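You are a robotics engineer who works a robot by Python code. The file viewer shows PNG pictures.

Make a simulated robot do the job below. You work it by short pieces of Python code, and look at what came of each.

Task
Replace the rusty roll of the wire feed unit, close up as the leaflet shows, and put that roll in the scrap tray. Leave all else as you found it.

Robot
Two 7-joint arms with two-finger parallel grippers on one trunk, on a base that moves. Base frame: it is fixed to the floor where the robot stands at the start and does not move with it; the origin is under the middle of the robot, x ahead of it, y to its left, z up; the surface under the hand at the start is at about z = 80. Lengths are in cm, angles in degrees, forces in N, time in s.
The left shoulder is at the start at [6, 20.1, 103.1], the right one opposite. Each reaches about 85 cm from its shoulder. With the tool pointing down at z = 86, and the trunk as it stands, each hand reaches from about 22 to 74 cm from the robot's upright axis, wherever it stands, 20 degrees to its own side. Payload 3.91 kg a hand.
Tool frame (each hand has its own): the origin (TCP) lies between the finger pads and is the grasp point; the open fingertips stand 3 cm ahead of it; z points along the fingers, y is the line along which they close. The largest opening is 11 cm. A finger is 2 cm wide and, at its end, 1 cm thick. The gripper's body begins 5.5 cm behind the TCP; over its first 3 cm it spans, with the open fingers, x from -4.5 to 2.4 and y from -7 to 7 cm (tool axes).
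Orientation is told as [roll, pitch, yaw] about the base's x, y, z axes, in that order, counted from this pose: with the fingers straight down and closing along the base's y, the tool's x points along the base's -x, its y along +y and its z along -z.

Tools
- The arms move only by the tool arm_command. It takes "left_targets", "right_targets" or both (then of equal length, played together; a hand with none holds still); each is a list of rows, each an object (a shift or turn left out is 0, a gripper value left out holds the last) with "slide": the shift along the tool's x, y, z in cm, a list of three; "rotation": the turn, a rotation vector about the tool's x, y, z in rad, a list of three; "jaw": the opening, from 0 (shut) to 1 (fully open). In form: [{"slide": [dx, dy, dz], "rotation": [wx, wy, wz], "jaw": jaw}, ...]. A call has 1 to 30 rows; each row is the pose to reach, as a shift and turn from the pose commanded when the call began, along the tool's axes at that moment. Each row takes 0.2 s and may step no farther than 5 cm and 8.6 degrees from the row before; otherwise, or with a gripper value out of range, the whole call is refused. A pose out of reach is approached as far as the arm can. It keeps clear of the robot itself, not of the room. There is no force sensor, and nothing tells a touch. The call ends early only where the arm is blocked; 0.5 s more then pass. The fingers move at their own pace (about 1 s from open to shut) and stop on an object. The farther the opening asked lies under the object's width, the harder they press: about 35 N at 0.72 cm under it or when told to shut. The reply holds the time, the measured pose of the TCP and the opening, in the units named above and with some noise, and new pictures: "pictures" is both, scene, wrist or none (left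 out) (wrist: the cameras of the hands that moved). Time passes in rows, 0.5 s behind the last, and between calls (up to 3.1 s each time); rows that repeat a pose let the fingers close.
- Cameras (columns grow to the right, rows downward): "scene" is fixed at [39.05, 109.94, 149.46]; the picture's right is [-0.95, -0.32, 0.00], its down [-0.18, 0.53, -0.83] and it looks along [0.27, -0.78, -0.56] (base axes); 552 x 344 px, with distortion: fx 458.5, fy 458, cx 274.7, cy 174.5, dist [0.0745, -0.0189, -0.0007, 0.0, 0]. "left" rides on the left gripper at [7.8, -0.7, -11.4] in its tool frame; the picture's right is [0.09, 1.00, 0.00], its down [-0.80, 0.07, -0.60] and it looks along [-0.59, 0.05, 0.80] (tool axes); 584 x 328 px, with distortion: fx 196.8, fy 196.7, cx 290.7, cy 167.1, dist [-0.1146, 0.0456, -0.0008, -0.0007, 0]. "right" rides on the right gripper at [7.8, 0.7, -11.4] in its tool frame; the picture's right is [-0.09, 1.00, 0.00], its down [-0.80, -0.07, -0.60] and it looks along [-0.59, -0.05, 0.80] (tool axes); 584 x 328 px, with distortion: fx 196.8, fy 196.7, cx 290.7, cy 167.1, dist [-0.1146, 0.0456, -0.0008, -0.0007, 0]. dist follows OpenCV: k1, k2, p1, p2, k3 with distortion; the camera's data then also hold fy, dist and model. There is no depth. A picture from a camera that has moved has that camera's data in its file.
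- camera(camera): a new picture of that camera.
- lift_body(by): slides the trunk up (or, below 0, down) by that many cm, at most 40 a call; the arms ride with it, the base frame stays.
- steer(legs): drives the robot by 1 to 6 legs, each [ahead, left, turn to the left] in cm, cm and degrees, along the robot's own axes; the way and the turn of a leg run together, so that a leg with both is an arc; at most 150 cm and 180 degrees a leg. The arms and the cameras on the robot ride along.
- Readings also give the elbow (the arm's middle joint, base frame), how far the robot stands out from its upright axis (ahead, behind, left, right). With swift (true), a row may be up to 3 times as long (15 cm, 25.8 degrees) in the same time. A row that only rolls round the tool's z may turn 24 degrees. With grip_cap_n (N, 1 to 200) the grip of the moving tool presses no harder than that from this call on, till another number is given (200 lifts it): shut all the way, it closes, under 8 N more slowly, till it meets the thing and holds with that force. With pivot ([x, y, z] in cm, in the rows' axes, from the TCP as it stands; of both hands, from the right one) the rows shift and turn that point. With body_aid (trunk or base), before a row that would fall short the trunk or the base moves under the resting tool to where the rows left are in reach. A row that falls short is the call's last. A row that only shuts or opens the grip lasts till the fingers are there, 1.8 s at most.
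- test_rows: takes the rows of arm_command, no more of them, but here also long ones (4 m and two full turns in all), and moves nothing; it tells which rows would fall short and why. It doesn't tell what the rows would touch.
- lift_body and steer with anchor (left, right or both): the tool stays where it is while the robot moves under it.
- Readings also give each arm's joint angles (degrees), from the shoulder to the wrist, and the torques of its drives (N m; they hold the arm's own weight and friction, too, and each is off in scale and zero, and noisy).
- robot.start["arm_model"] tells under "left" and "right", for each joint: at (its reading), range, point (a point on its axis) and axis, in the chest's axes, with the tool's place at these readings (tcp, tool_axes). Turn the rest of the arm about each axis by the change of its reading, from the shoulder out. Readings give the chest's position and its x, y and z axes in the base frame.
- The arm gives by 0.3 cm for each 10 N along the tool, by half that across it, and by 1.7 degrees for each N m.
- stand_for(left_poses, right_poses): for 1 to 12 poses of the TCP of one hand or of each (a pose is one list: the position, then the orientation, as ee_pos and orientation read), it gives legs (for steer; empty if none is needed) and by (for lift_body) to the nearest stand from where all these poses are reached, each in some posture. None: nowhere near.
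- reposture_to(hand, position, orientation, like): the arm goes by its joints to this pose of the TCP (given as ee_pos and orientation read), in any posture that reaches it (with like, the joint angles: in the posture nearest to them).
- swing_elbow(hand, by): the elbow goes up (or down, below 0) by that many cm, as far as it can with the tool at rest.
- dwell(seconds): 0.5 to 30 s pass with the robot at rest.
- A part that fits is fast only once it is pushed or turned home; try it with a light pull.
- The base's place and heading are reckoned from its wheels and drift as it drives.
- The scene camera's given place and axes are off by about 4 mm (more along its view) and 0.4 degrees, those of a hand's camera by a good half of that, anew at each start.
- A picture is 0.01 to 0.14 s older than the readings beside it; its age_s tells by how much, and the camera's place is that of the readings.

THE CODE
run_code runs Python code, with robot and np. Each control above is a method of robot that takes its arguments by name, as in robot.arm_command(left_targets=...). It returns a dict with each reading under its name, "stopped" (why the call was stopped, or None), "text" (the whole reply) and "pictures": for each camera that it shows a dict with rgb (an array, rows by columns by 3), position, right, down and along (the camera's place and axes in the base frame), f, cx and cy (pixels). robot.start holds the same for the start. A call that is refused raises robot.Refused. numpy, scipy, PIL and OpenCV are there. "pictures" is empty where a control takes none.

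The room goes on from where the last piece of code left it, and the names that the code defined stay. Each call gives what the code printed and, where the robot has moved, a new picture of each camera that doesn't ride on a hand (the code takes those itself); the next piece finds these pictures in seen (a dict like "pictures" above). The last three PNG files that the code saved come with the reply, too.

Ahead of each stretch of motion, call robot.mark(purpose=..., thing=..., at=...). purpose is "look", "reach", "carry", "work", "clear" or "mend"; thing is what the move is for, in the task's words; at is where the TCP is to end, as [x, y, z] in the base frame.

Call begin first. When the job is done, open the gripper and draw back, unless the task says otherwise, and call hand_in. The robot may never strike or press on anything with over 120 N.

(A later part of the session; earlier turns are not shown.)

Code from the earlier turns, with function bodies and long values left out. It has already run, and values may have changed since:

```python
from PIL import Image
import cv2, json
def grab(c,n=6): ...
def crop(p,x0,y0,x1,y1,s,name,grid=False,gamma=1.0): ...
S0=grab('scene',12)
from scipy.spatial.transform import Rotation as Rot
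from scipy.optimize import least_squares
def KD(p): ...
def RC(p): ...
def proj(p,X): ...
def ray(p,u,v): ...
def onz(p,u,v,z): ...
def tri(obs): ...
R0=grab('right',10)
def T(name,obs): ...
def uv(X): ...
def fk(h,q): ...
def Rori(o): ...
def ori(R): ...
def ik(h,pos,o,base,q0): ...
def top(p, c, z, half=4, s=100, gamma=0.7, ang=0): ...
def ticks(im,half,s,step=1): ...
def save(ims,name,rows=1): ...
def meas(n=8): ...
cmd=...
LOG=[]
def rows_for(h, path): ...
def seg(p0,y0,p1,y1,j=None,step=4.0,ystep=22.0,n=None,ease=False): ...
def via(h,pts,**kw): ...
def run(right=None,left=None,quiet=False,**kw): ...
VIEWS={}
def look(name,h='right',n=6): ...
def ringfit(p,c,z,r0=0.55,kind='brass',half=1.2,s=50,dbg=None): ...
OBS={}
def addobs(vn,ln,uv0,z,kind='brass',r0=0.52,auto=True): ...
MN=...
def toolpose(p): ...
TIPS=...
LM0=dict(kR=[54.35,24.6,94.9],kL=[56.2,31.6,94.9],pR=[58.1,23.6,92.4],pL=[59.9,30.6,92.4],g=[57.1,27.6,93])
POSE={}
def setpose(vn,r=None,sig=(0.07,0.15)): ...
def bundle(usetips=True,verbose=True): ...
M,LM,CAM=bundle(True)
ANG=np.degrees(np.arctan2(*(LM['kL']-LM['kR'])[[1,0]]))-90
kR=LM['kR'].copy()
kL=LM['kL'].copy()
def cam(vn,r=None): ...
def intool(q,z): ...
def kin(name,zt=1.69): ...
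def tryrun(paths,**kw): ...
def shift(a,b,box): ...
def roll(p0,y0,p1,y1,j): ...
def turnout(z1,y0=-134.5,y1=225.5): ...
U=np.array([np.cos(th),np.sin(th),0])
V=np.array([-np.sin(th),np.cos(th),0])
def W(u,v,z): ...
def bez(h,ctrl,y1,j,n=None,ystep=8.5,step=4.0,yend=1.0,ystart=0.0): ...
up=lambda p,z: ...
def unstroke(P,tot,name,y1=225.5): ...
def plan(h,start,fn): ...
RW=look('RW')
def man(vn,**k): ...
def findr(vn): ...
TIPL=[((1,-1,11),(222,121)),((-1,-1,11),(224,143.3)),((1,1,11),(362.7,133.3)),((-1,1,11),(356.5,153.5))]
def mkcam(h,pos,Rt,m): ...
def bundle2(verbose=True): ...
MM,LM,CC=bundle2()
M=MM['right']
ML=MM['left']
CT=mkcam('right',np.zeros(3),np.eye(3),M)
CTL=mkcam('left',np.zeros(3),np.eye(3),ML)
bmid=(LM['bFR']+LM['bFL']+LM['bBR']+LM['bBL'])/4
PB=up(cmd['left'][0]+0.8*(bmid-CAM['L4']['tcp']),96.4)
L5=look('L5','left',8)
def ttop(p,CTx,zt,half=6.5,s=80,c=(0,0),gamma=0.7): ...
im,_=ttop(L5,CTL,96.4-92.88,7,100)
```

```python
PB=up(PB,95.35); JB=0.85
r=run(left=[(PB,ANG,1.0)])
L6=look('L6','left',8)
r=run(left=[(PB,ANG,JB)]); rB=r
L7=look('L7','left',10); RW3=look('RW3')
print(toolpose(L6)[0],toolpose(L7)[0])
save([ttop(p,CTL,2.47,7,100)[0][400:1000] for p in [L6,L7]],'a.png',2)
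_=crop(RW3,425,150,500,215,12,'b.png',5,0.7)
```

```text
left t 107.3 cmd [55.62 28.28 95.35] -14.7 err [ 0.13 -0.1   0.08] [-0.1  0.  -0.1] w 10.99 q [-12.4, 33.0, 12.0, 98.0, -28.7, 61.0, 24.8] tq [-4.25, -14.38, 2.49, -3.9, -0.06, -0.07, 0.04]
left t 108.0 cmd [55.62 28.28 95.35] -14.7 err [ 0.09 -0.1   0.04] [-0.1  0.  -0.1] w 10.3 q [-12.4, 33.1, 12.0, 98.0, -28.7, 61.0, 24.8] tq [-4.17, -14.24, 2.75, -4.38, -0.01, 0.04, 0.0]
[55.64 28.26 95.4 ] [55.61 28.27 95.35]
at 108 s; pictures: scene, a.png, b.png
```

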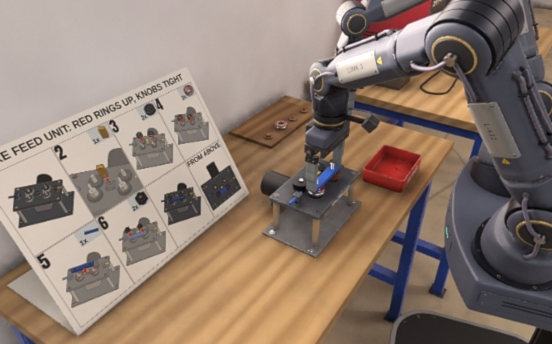

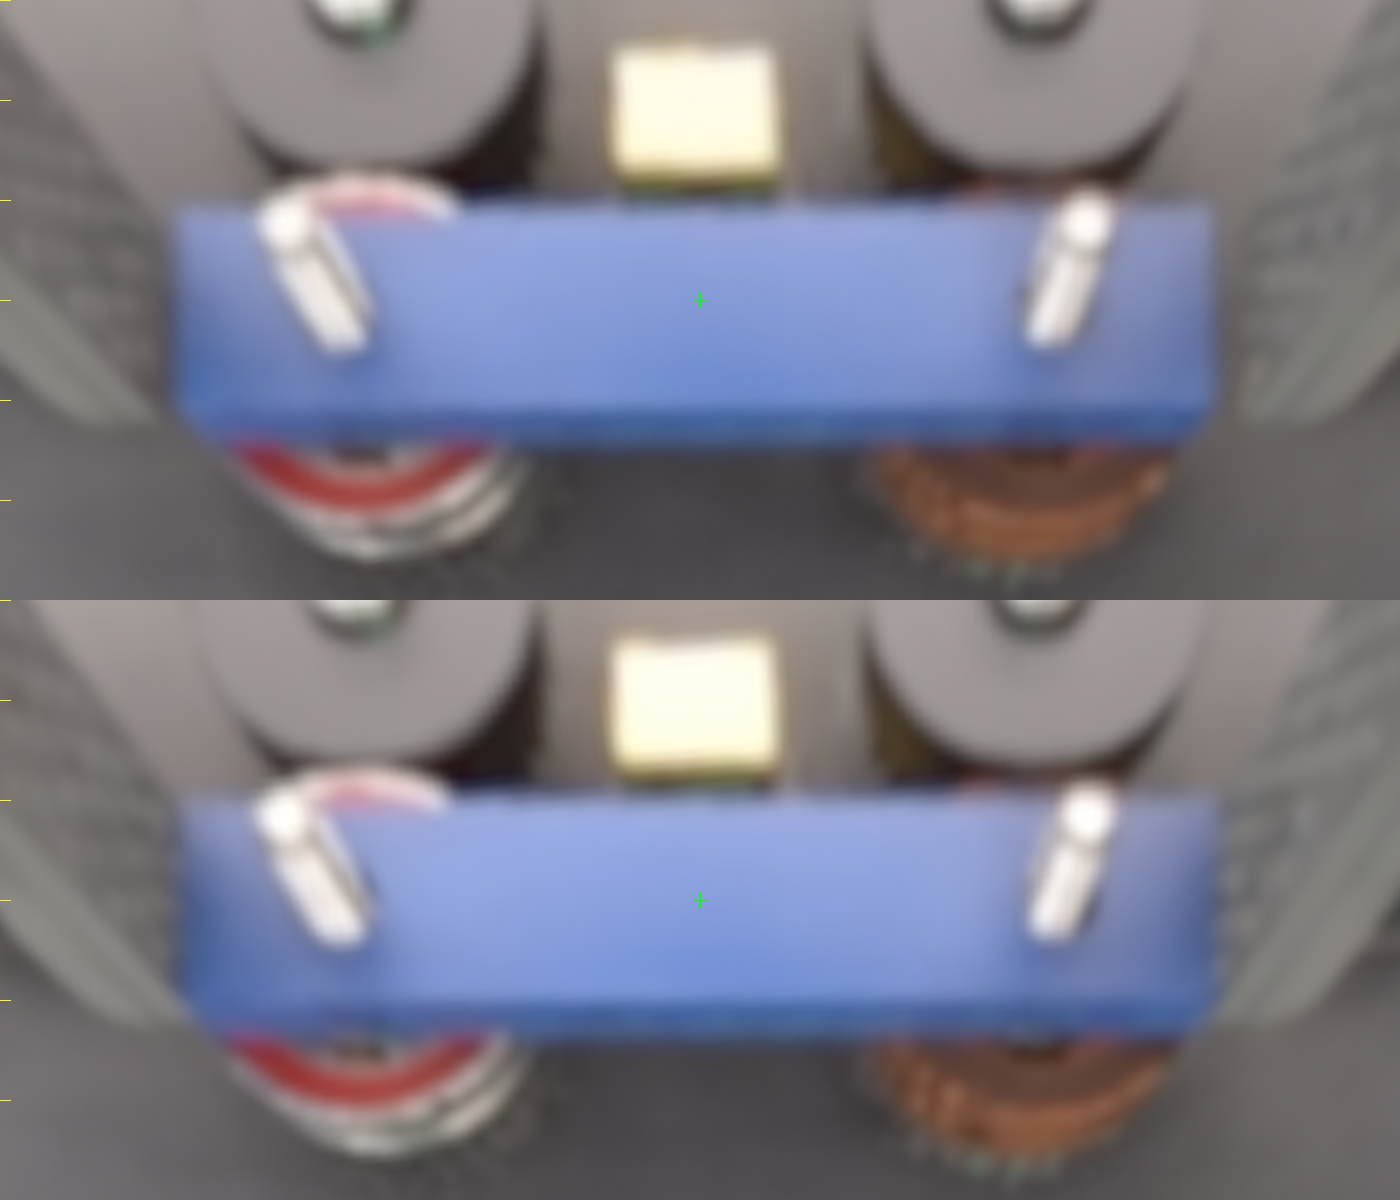

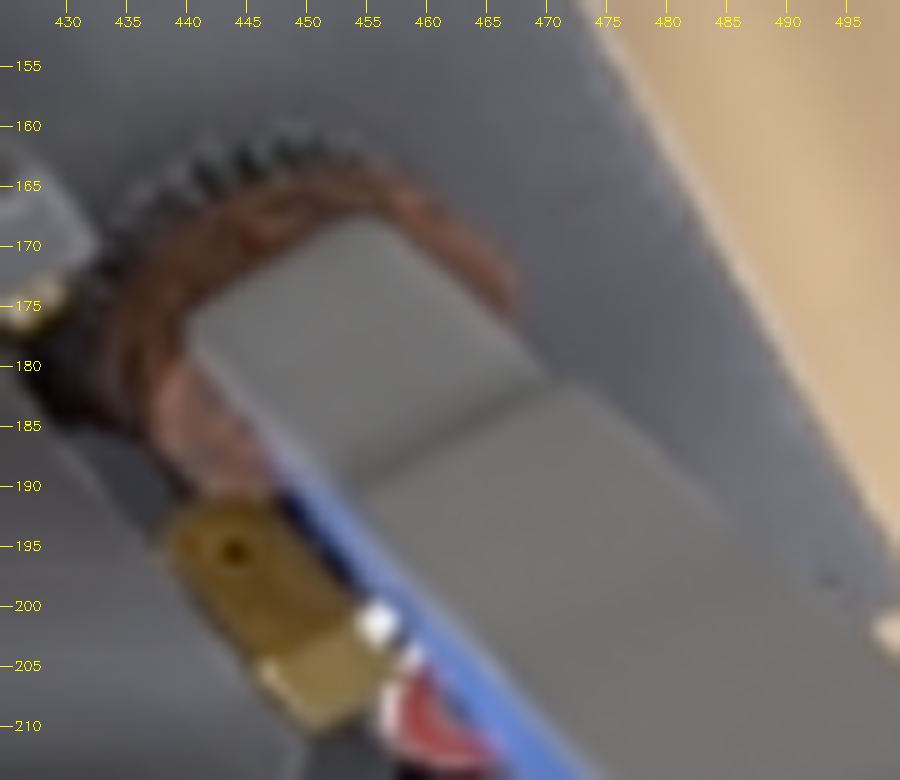

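```python
robot.mark(purpose='carry',thing='blue bar',at=[45.0,56.0,105.0])
r=run(left=[(up(PB,z),ANG,JB) for z in [95.8,96.6,97.5,98.3]]); rB2=r
L8=look('L8','left',10); RW4=look('RW4')
save([ttop(L8,CTL,2.47,7,100)[0][300:1100]],'a.png')
_=crop(RW4,415,145,510,225,12,'b.png',5,0.7)
```

```text
left t 109.2 cmd [55.62 28.28 98.3 ] -14.7 err [ 0.15 -0.05  0.07] [-0.1  0.  -0.1] w 10.3 q [-13.1, 30.6, 12.8, 95.7, -27.1, 65.7, 23.7] tq [-4.07, -14.12, 2.6, -4.76, 0.04, 0.05, -0.02]
at 109 s; pictures: scene, a.png, b.png
```

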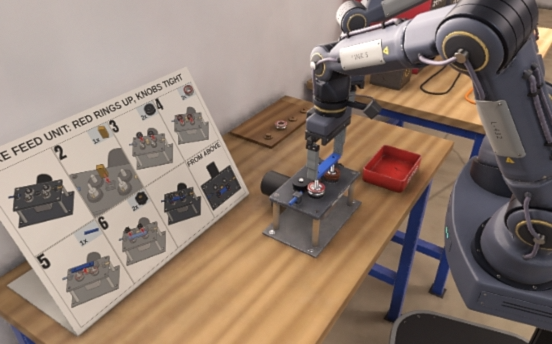

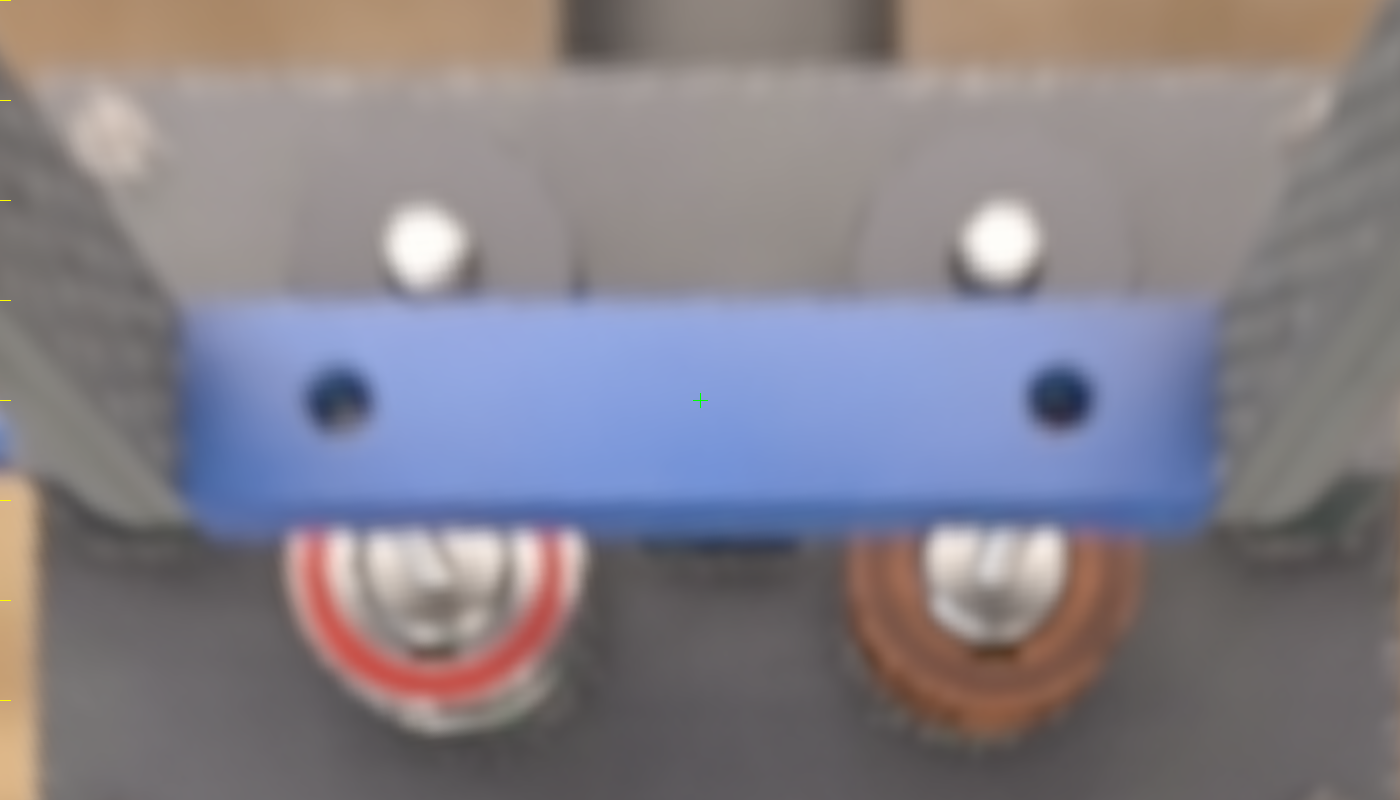

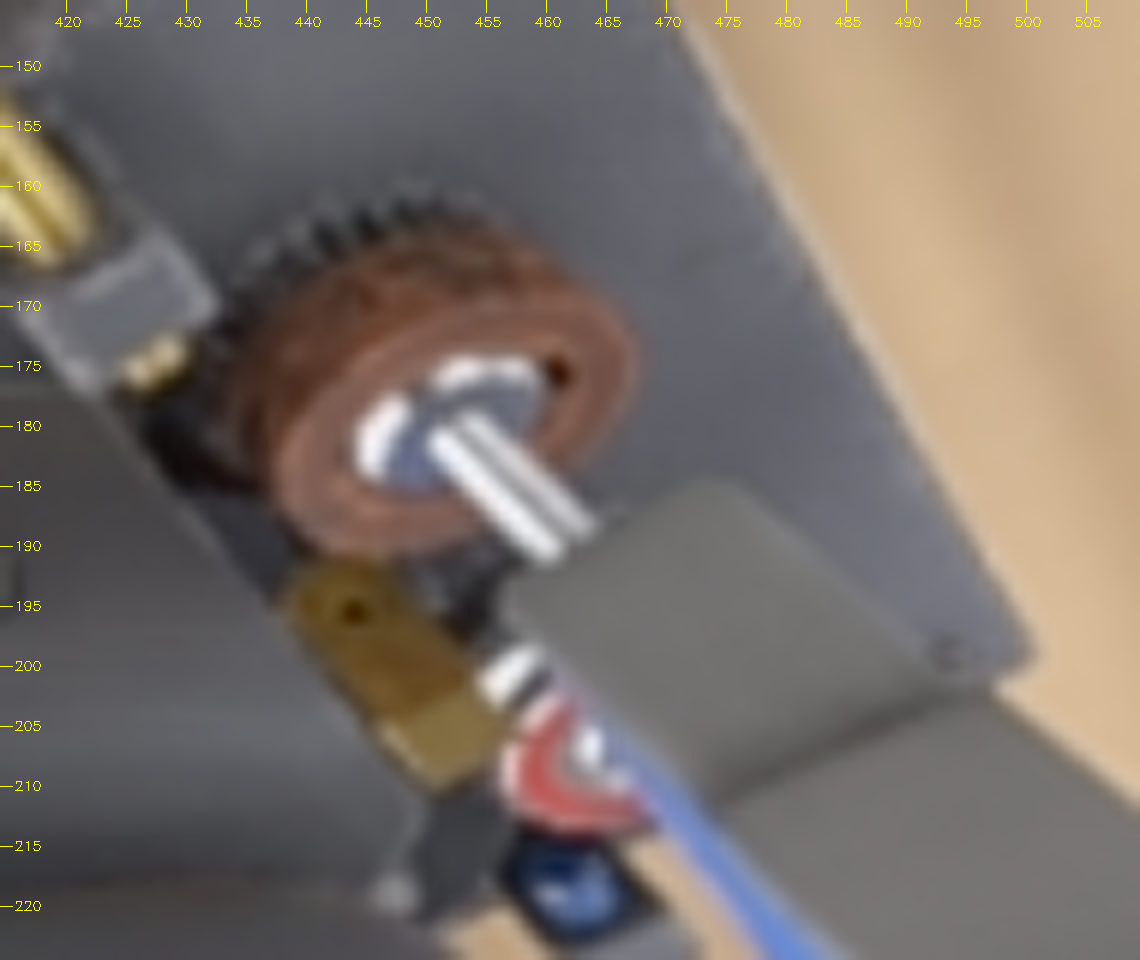

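```python
hub=up((LM['kR']+LM['sR'])/2,92.1); print(hub)
waitL=W(50,63,102)
robot.mark(purpose='reach',thing='rusty roll',at=[float(hub[0]),float(hub[1]),94.1])
pl=bez('left',[up(PB,102),waitL],ANG,JB,n=7)
pr=bez('right',[W(52,26,102),up(hub,103),up(hub,99.0)],ANG,0.46,n=8)
r=run(right=pr,left=pl)
A1=look('A1',n=8); c=cam('A1',r); L9=look('L9','left')
_=crop(A1,230,70,390,190,9,'a.png',5,0.7)
save([ticks(top(c,hub,92.1,3,130,0.7,ANG),3,130)],'b.png')
_=crop(L9,0,0,584,220,3,'c.png',20,0.8)
```

```text
[54.77 24.74 92.1 ]
right t 112.1 cmd [54.77 24.74 99.  ] -14.7 err [0.08 0.2  0.08] [ 0.  0. -0.] w 5.09 q [-38.2, 42.3, -0.8, 83.3, -16.5, 67.7, 60.4] tq [-4.83, -14.42, 1.62, -4.98, 0.04, 0.09, 0.06]
left t 112.1 cmd [ 64.32  48.28 102.  ] -14.7 err [ 0.11 -0.33  0.22] [-0.1  0.  -0.1] w 10.3 q [7.6, 31.6, 10.2, 72.9, -25.8, 77.7, -7.7] tq [-4.1, -16.8, 2.35, -5.03, -0.05, -0.12, -0.04]
at 112 s; pictures: scene, a.png, b.png, c.png
```

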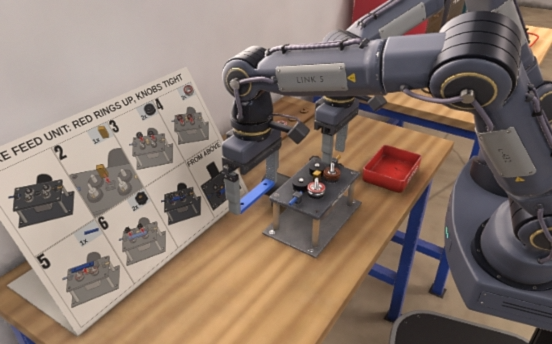

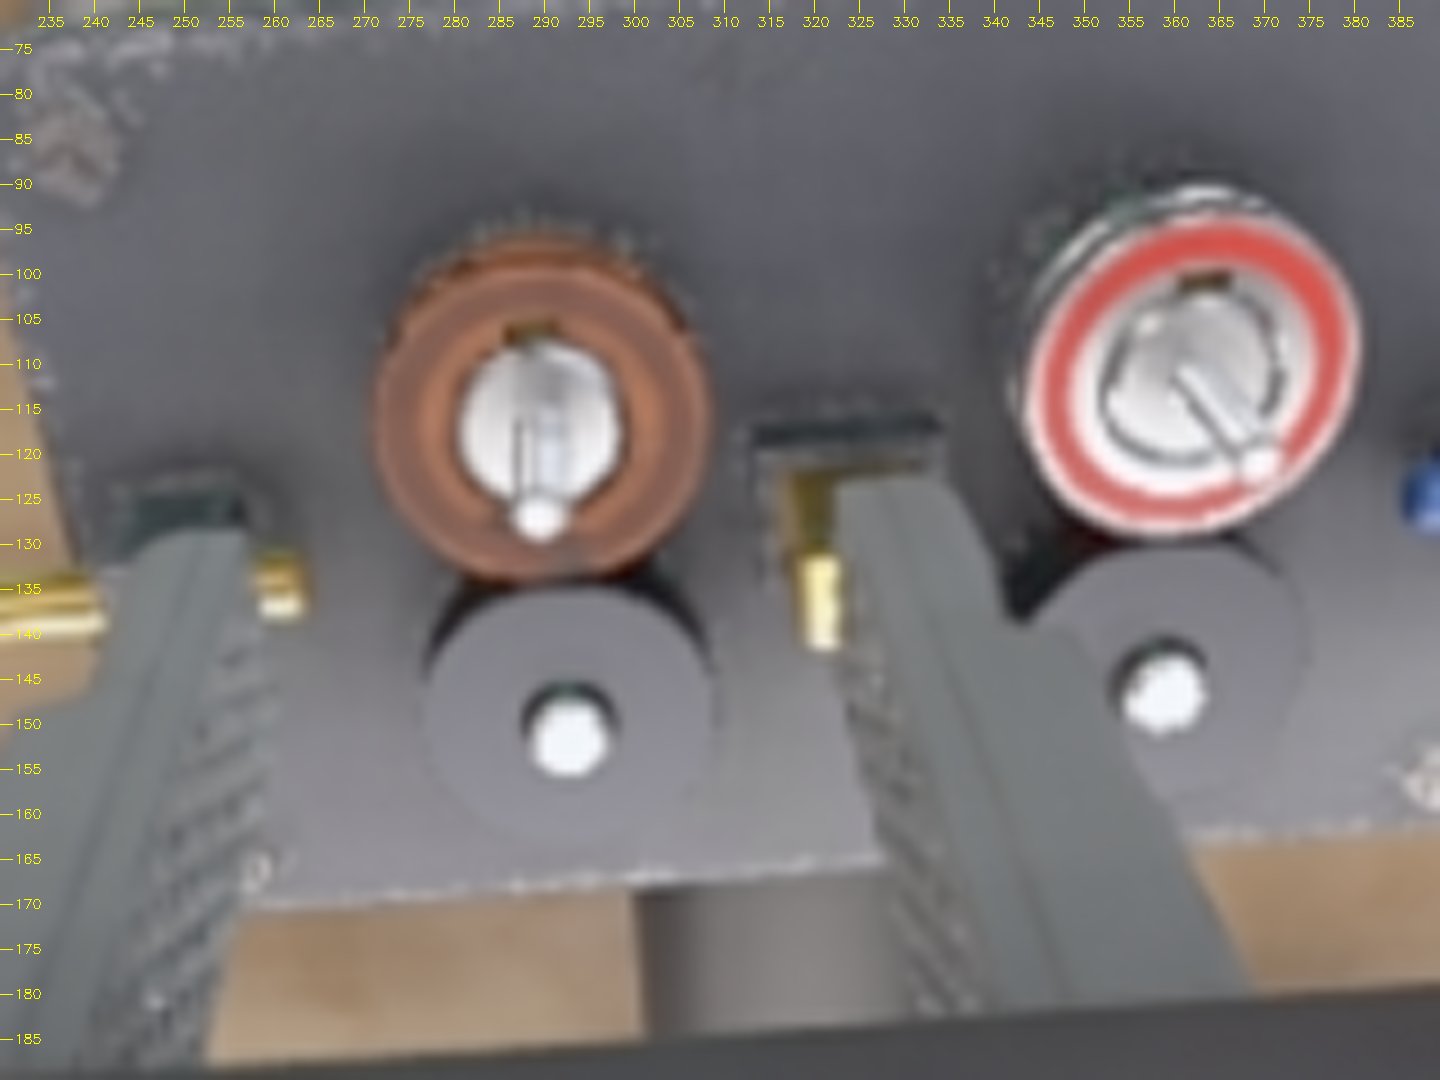

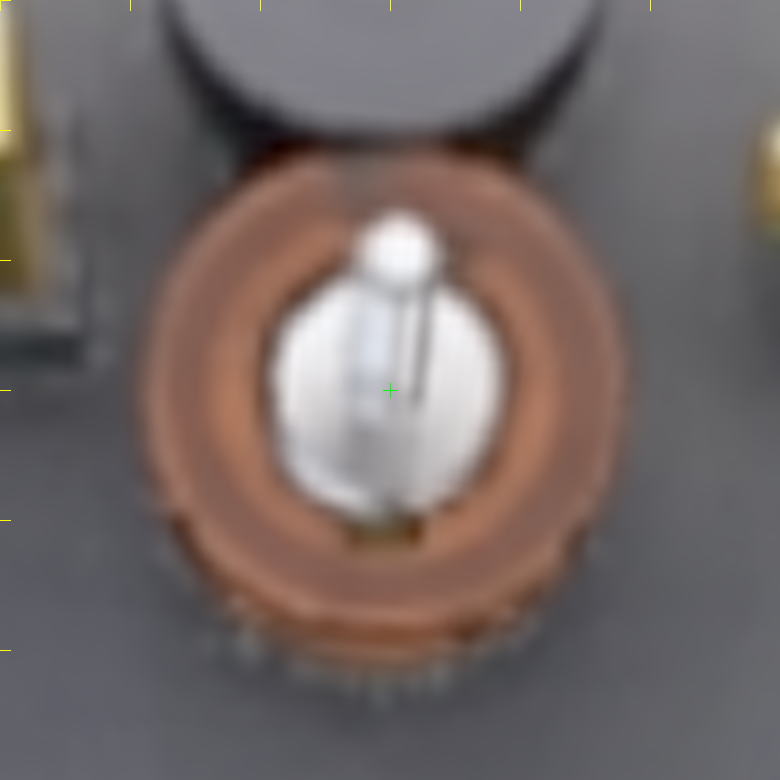

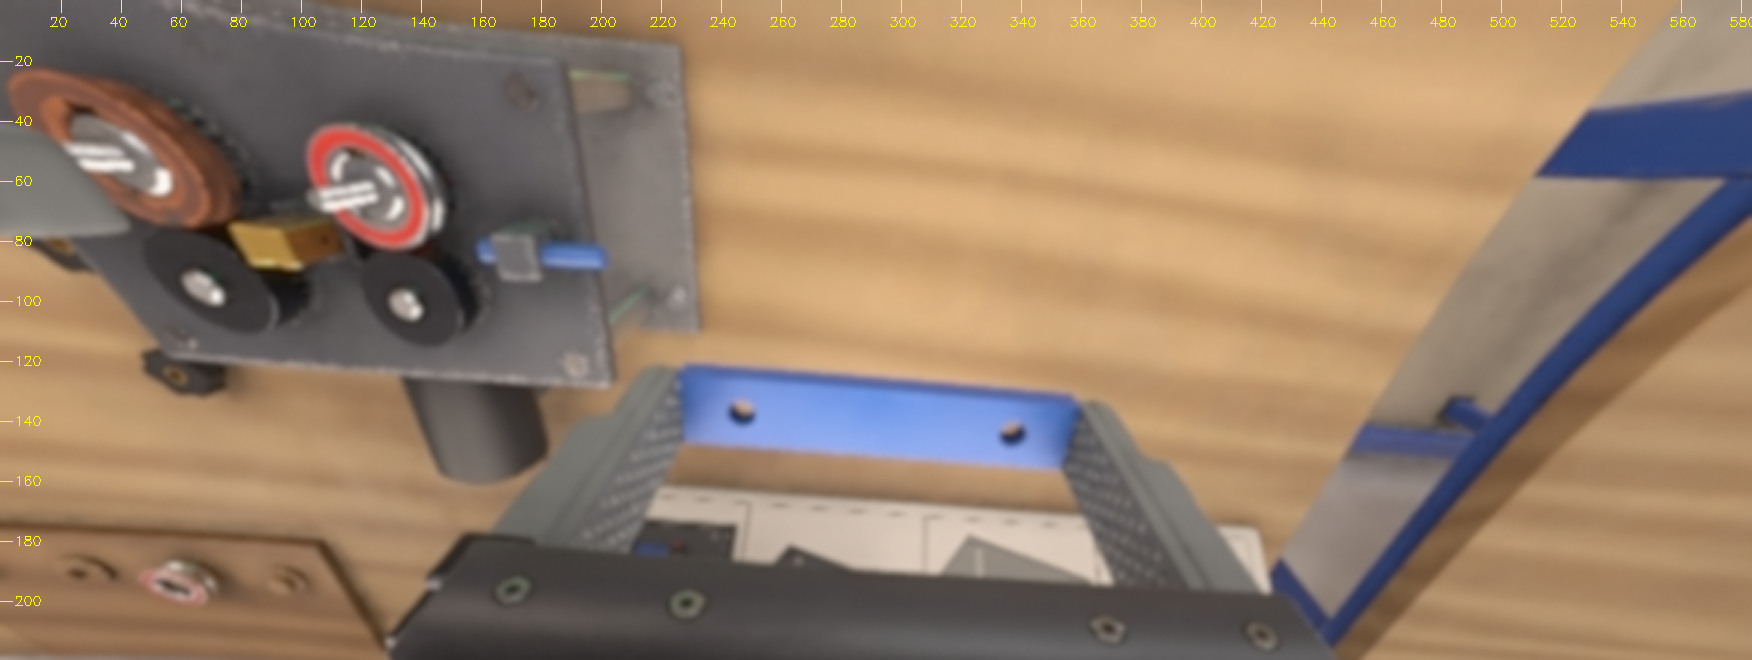

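```python
def circ(img,c,cen,z,rad,x0,y0,s,col=(0,255,0),a0=0,a1=360):
    for a in range(a0,a1,6):
        q=proj(c,[cen[0]+rad*np.cos(np.radians(a)),cen[1]+rad*np.sin(np.radians(a)),z])[0]
        cv2.circle(img,(int((q[0]-x0+.5)*s),int((q[1]-y0+.5)*s)),2,col,-1)
im=crop(RW4,420,150,480,200,18,'b.png',5,0.7)
for z,col in [(92.1,(0,255,0)),(90.9,(0,255,255)),(89.85,(255,0,255))]: circ(im,CAM['RW'],hub,z,1.85,420,150,18,col)
Image.fromarray(im).save('b.png')
print(intool((289.5,116.6),99.05-92.1))
PH=up(hub-0.12*V,94.2)
r=run(right=[(up(PH,96.6),ANG,0.46),(up(PH,95.0),ANG,0.46),(PH,ANG,0.46)])
A2=look('A2',n=8); print(toolpose(A2)[0])
save([ttop(A2,CT,2.1,3.5,130)[0]],'a.png')
```

```text
[ 0.08 -0.08  6.95]
right t 113.2 cmd [54.74 24.62 94.2 ] -14.7 err [-0.09 -0.01  0.07] [ 0.  0. -0.] w 5.09 q [-37.1, 45.6, -1.7, 87.3, -17.4, 60.2, 61.0] tq [-4.94, -15.62, 1.55, -4.43, 0.04, 0.08, 0.05]
[54.73 24.53 94.21]
at 113 s; pictures: scene, b.png, a.png
```

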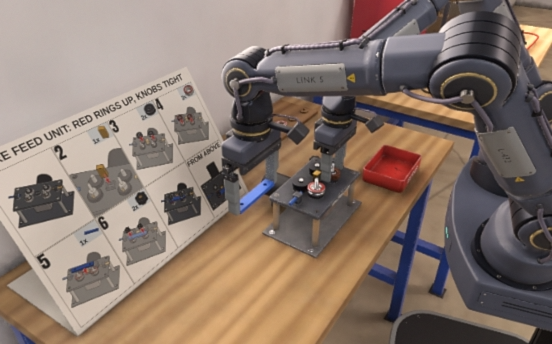

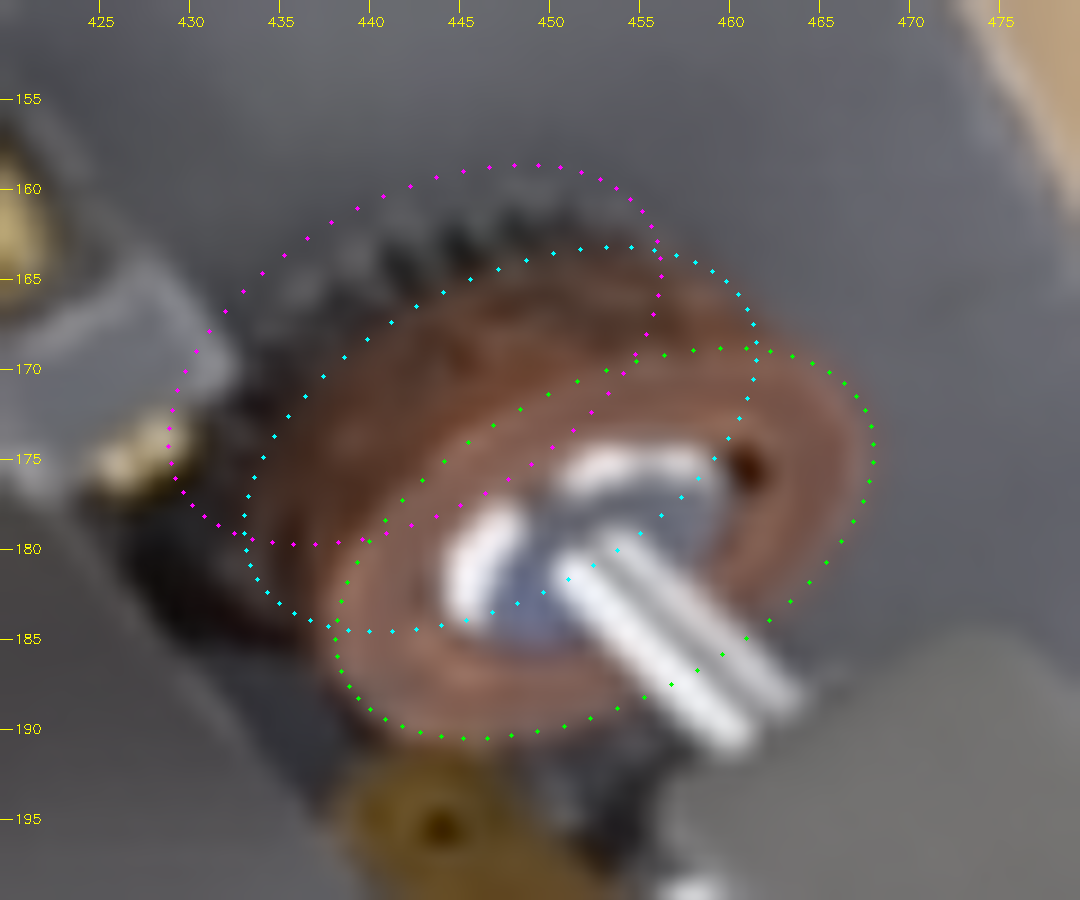

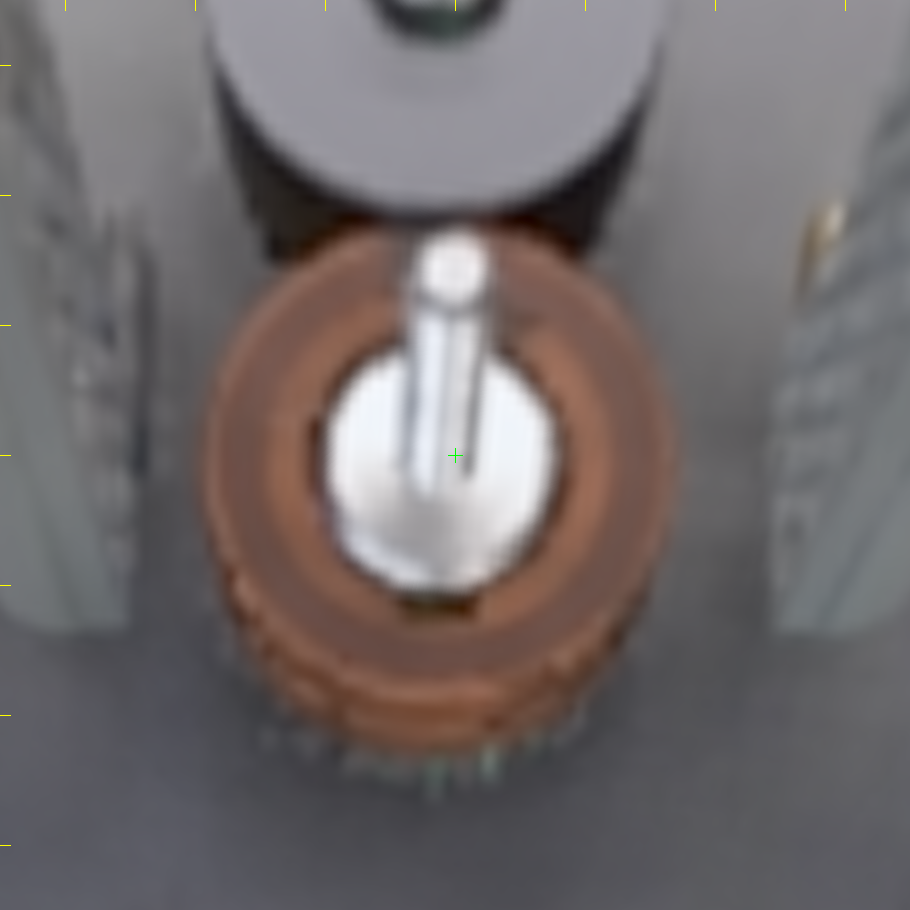

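```python
PH=up(hub-0.03*V,94.2); JR=0.24
r=run(right=[(PH,ANG,0.46),(PH,ANG,JR)]); rA3=r
A3=look('A3',n=10); print(toolpose(A3)[0])
robot.mark(purpose='carry',thing='rusty roll',at=[42.3,3.0,84.0])
r=run(right=[(up(PH,z),ANG,JR) for z in [94.6,95.3,96.2]]); rA4=r
A4=look('A4',n=10); print(toolpose(A4)[0])
save([ttop(p,CT,2.1,3,130)[0] for p in [A3,A4]],'a.png')
```

```text
right t 114.2 cmd [54.76 24.71 94.2 ] -14.7 err [-0.14  0.11  0.16] [-0.1  0.  -0. ] w 3.6 q [-37.3, 45.7, -1.7, 87.0, -17.3, 60.4, 61.1] tq [-5.3, -14.79, 1.69, -4.86, 0.09, 0.03, 0.1]
[54.71 24.73 94.24]
right t 115.2 cmd [54.76 24.71 96.2 ] -14.7 err [-0.06 -0.01  0.19] [ 0.  0. -0.] w 3.6 q [-37.6, 44.0, -1.4, 85.6, -16.9, 63.5, 60.5] tq [-4.92, -14.57, 1.67, -5.13, 0.09, 0.17, 0.06]
[54.9  24.64 96.35]
at 115 s; pictures: scene, a.png
```

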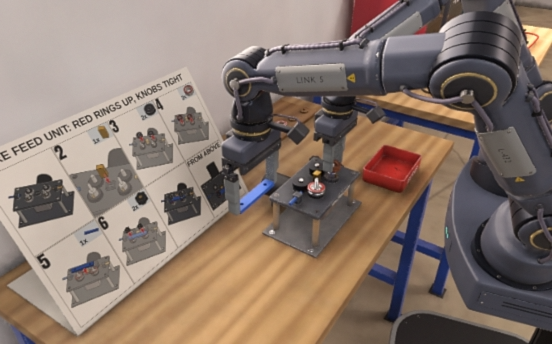

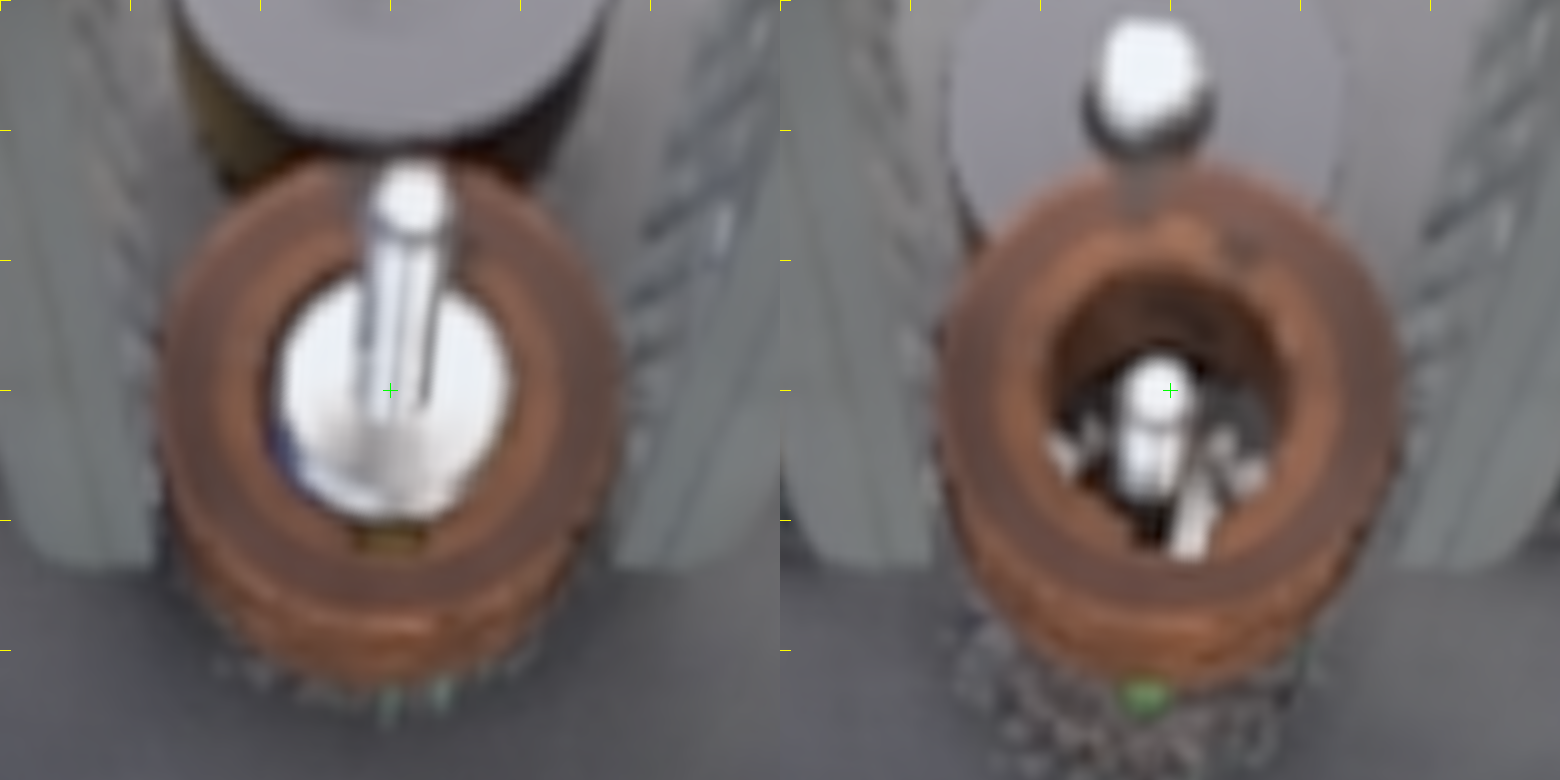

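```python
g11=cam('G11')
X=T('rim BL',[(CAM['RW'],367,62.5),(g11,391,144),(CAM['R1'],244,87.5)])
cs=[onz(CAM['R1'],u,v,X[2]) for u,v in [(157,12),(248,24),(245,88),(168,79)]]
print([uv(c) for c in cs]); tc=np.mean(cs,0); print(tc,uv(tc))
a=[(up(PH,97.6),ANG,JR),(up(PH,99.0),ANG,JR)]
b=plan('right',(a[-1][0],ANG),lambda:bez('right',[up(PH,102),up(tc,103),up(tc,100),up(tc,87)],ANG,JR,step=3.8))
print([tuple(uv(p[0]).round(1).tolist()) for p in b])
r=run(right=a+b+[(up(tc,85.0),ANG,JR),(up(tc,84.1),ANG,JR)])
A5=look('A5'); L10=look('L10','left',10)
_=crop(A5,100,0,484,220,4,'a.png',20,0.8)
_=crop(L10,0,10,160,120,9,'b.png',10,0.7)
```

```text
rim BL [49.46  8.91 83.85] [array([0.52, 1.03]), array([-2.21,  0.8 ]), array([-1.  , -1.05])]
[array([35.63,  6.51, 83.85]), array([34.99, 21.51, 83.85]), array([45.83, 21.55, 83.85]), array([46.24,  6.35, 83.85])]
[42.89  3.23 83.85] [40.67 13.98 83.85]
[(46.0, 34.9, 100.6), (45.1, 31.5, 101.1), (44.3, 28.1, 101.3), (43.4, 24.7, 101.2), (42.5, 21.3, 100.7), (41.7, 18.1, 99.6), (41.1, 15.6, 97.3), (40.8, 14.4, 94.0), (40.7, 14.0, 90.5), (40.7, 14.0, 87.0)]
right t 118.3 cmd [42.89  3.23 84.1 ] -14.7 err [ 0.23 -0.14  0.04] [ 0.  0. -0.] w 3.6 q [-21.2, 29.7, -14.5, 131.7, -30.8, 25.5, 51.7] tq [-3.51, -10.15, 0.87, -1.73, 0.08, 0.15, 0.05]
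at 118 s; pictures: scene, a.png, b.png
```

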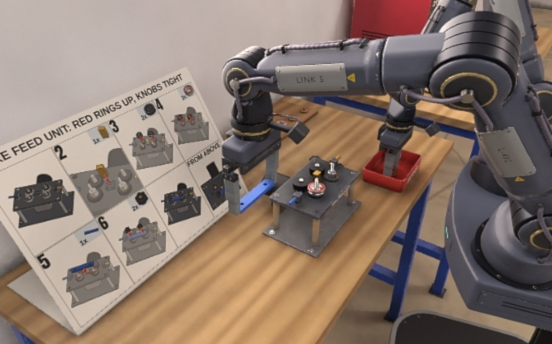

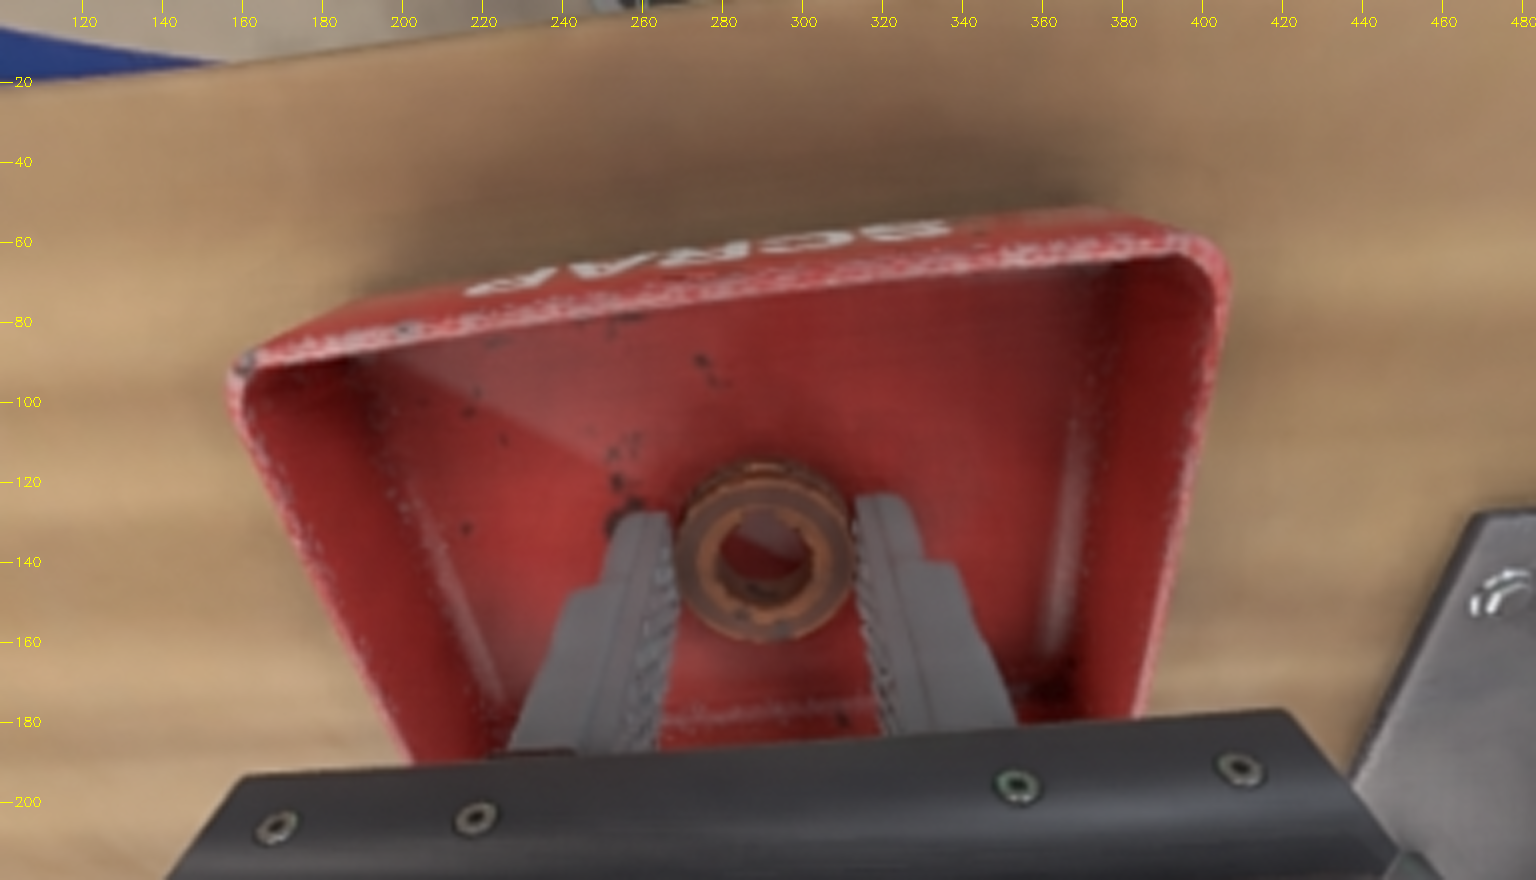

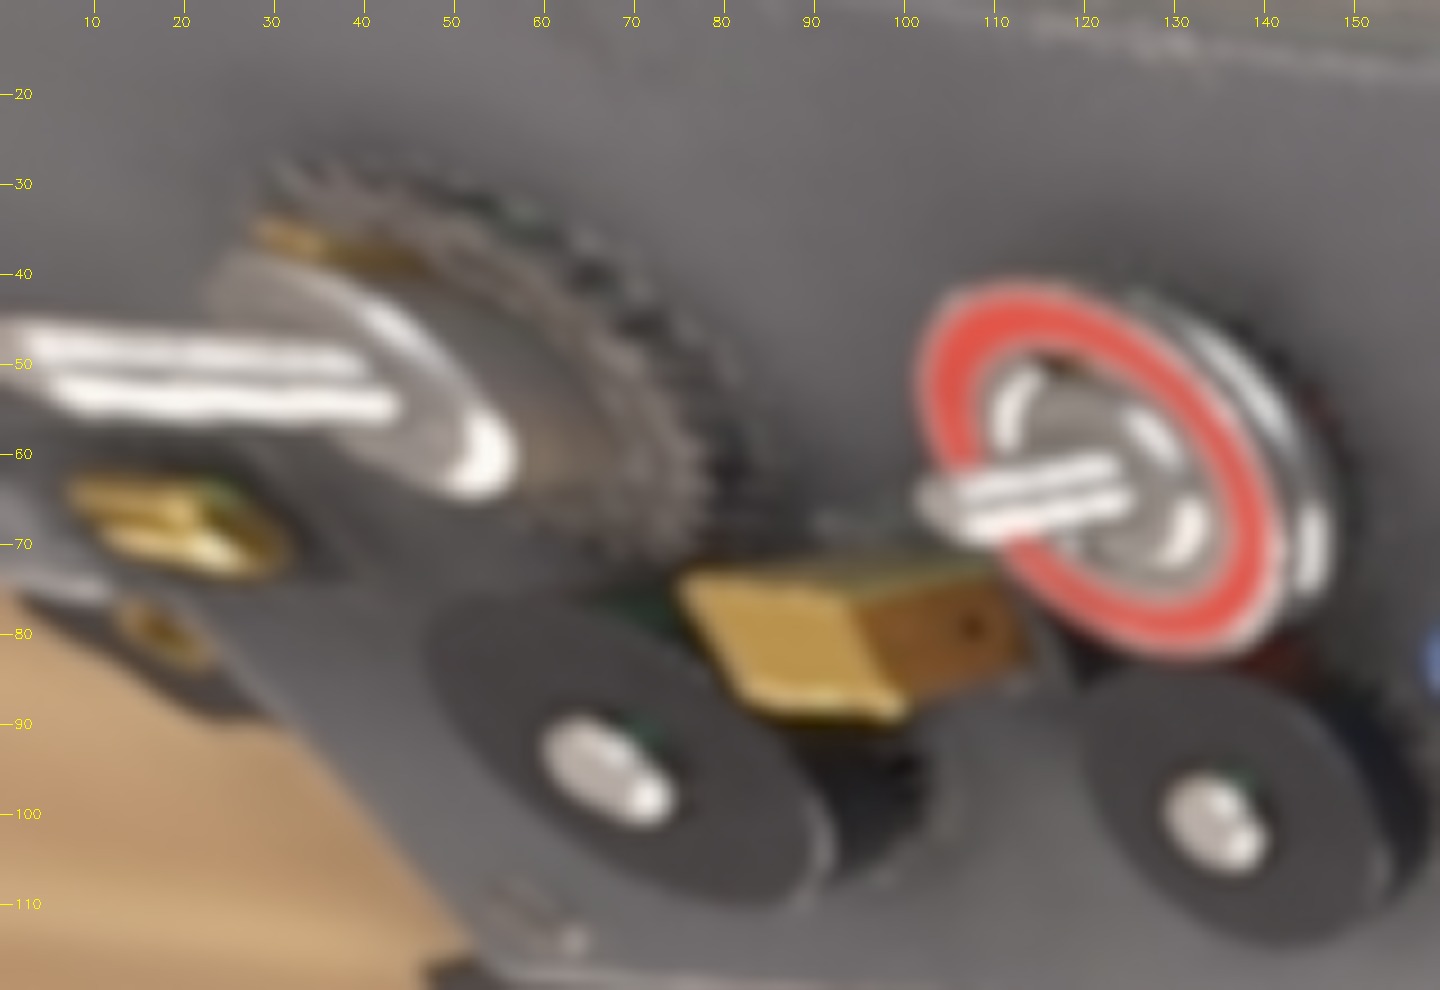

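```python
r=run(right=[(up(tc,83.55),ANG,JR)])
setpose('L9',findr('L9')); a_,b_,_=POSE['L9']; c9=mkcam('left',a_,b_,ML); c9['rgb']=L9['rgb']
nr=T('new roll',[(CAM['RW'],178.8,167.3),(CAM['S0'],280.6,122.7)])
for z in [82.3,82.6,82.9]: print(z,onz(CAM['RW'],178.8,167.3,z))
save([ticks(top(c,nr,nr[2],2.5,100,0.9),2.5,100) for c in [CAM['RW'],CAM['S0'],c9]],'a.png')
```

```text
right t 118.9 cmd [42.89  3.23 83.55] -14.7 err [ 0.12 -0.04  0.39] [ 0.  0. -0.] w 3.6 q [-21.1, 30.2, -14.6, 131.6, -30.9, 25.0, 51.7] tq [-3.25, -6.08, 0.85, -0.89, 0.1, -0.17, 0.1]
new roll [77.98 -9.52 83.13] [array([-0.21,  0.29]), array([0.11, 0.17])]
82.3 [78.73 -9.75 82.3 ]
82.6 [78.42 -9.66 82.6 ]
82.9 [78.12 -9.57 82.9 ]
at 119 s; pictures: scene, a.png
```

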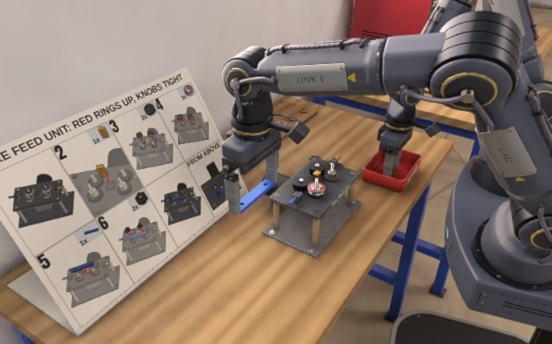

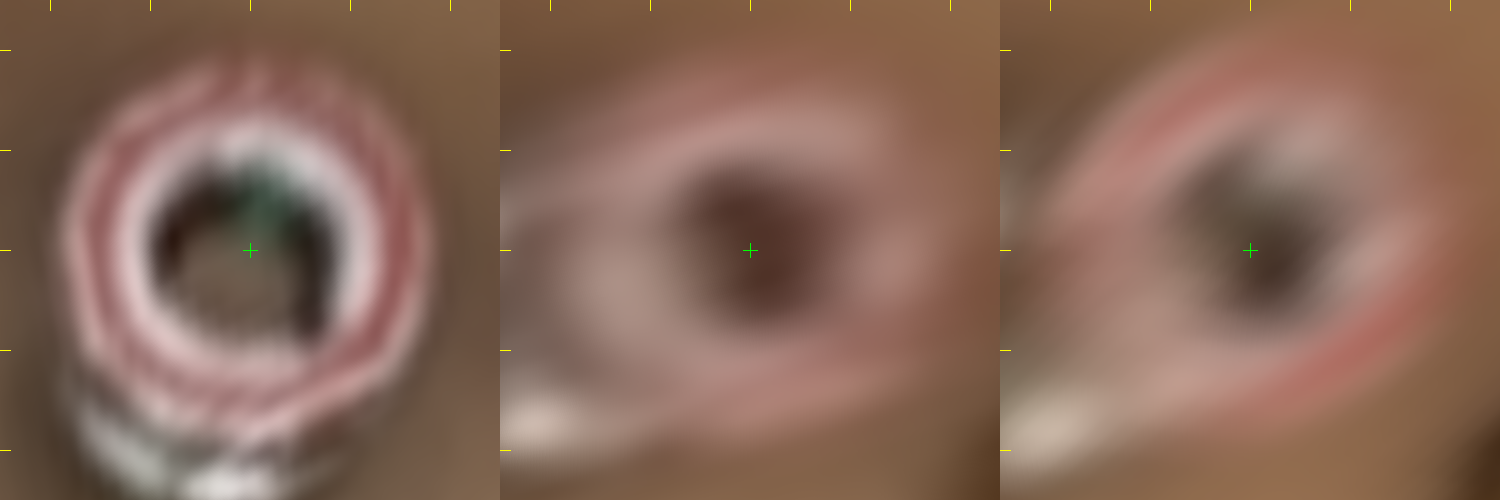

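```python
robot.mark(purpose='clear',thing='rusty roll',at=[float(tc[0]),float(tc[1]),88.0])
r=run(right=[(up(tc,83.85),ANG,JR),(up(tc,83.85),ANG,0.48)])
A6=look('A6')
robot.mark(purpose='reach',thing='new roll',at=[float(nr[0]),float(nr[1]),85.2])
a=[(up(tc,86.5),ANG,0.48)]
b=plan('right',(a[-1][0],ANG),lambda:bez('right',[up(tc,96),up(tc,95),up(nr,97),up(nr,89.5)],34.0,0.48,step=4.0))
print([tuple(uv(p[0]).round(1).tolist()) for p in b])
print(robot.test_rows(right_targets=rows_for('right',a+b+[(up(nr,85.1),34.0,0.48)]))['text'])
r=run(right=a+b)
N1=look('N1',n=10); c=cam('N1',r)
_=crop(N1,200,50,400,190,7,'a.png',5,0.8)
save([ticks(top(c,nr,nr[2],3,130,0.9,34),3,130)],'b.png')
```

```text
right t 119.8 cmd [42.89  3.23 83.85] -14.7 err [ 0.06 -0.06  0.03] [ 0.  0. -0.] w 5.29 q [-21.5, 30.0, -14.7, 131.9, -30.9, 25.1, 52.0] tq [-3.63, -9.85, 0.95, -1.6, 0.04, 0.1, 0.08]
[(40.9, 14.0, 90.2), (43.0, 13.8, 93.1), (46.5, 13.4, 94.3), (50.1, 13.1, 94.7), (53.8, 12.8, 94.9), (57.5, 12.4, 94.9), (61.1, 12.1, 94.8), (64.8, 11.7, 94.5), (68.5, 11.4, 94.1), (72.1, 11.1, 93.4), (75.6, 10.7, 92.2), (77.8, 10.5, 89.5)]
every row is in reach
right t 123.4 cmd [77.98 -9.52 89.5 ] 34.0 err [ 0.19 -0.38 -0.07] [-0.1  0.1 -0.5] w 5.29 q [5.7, 65.4, -0.4, 32.5, -20.0, 80.5, -36.3] tq [-7.75, -21.77, 0.91, -4.81, 0.03, 0.09, 0.12]
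at 123 s; pictures: scene, a.png, b.png
```

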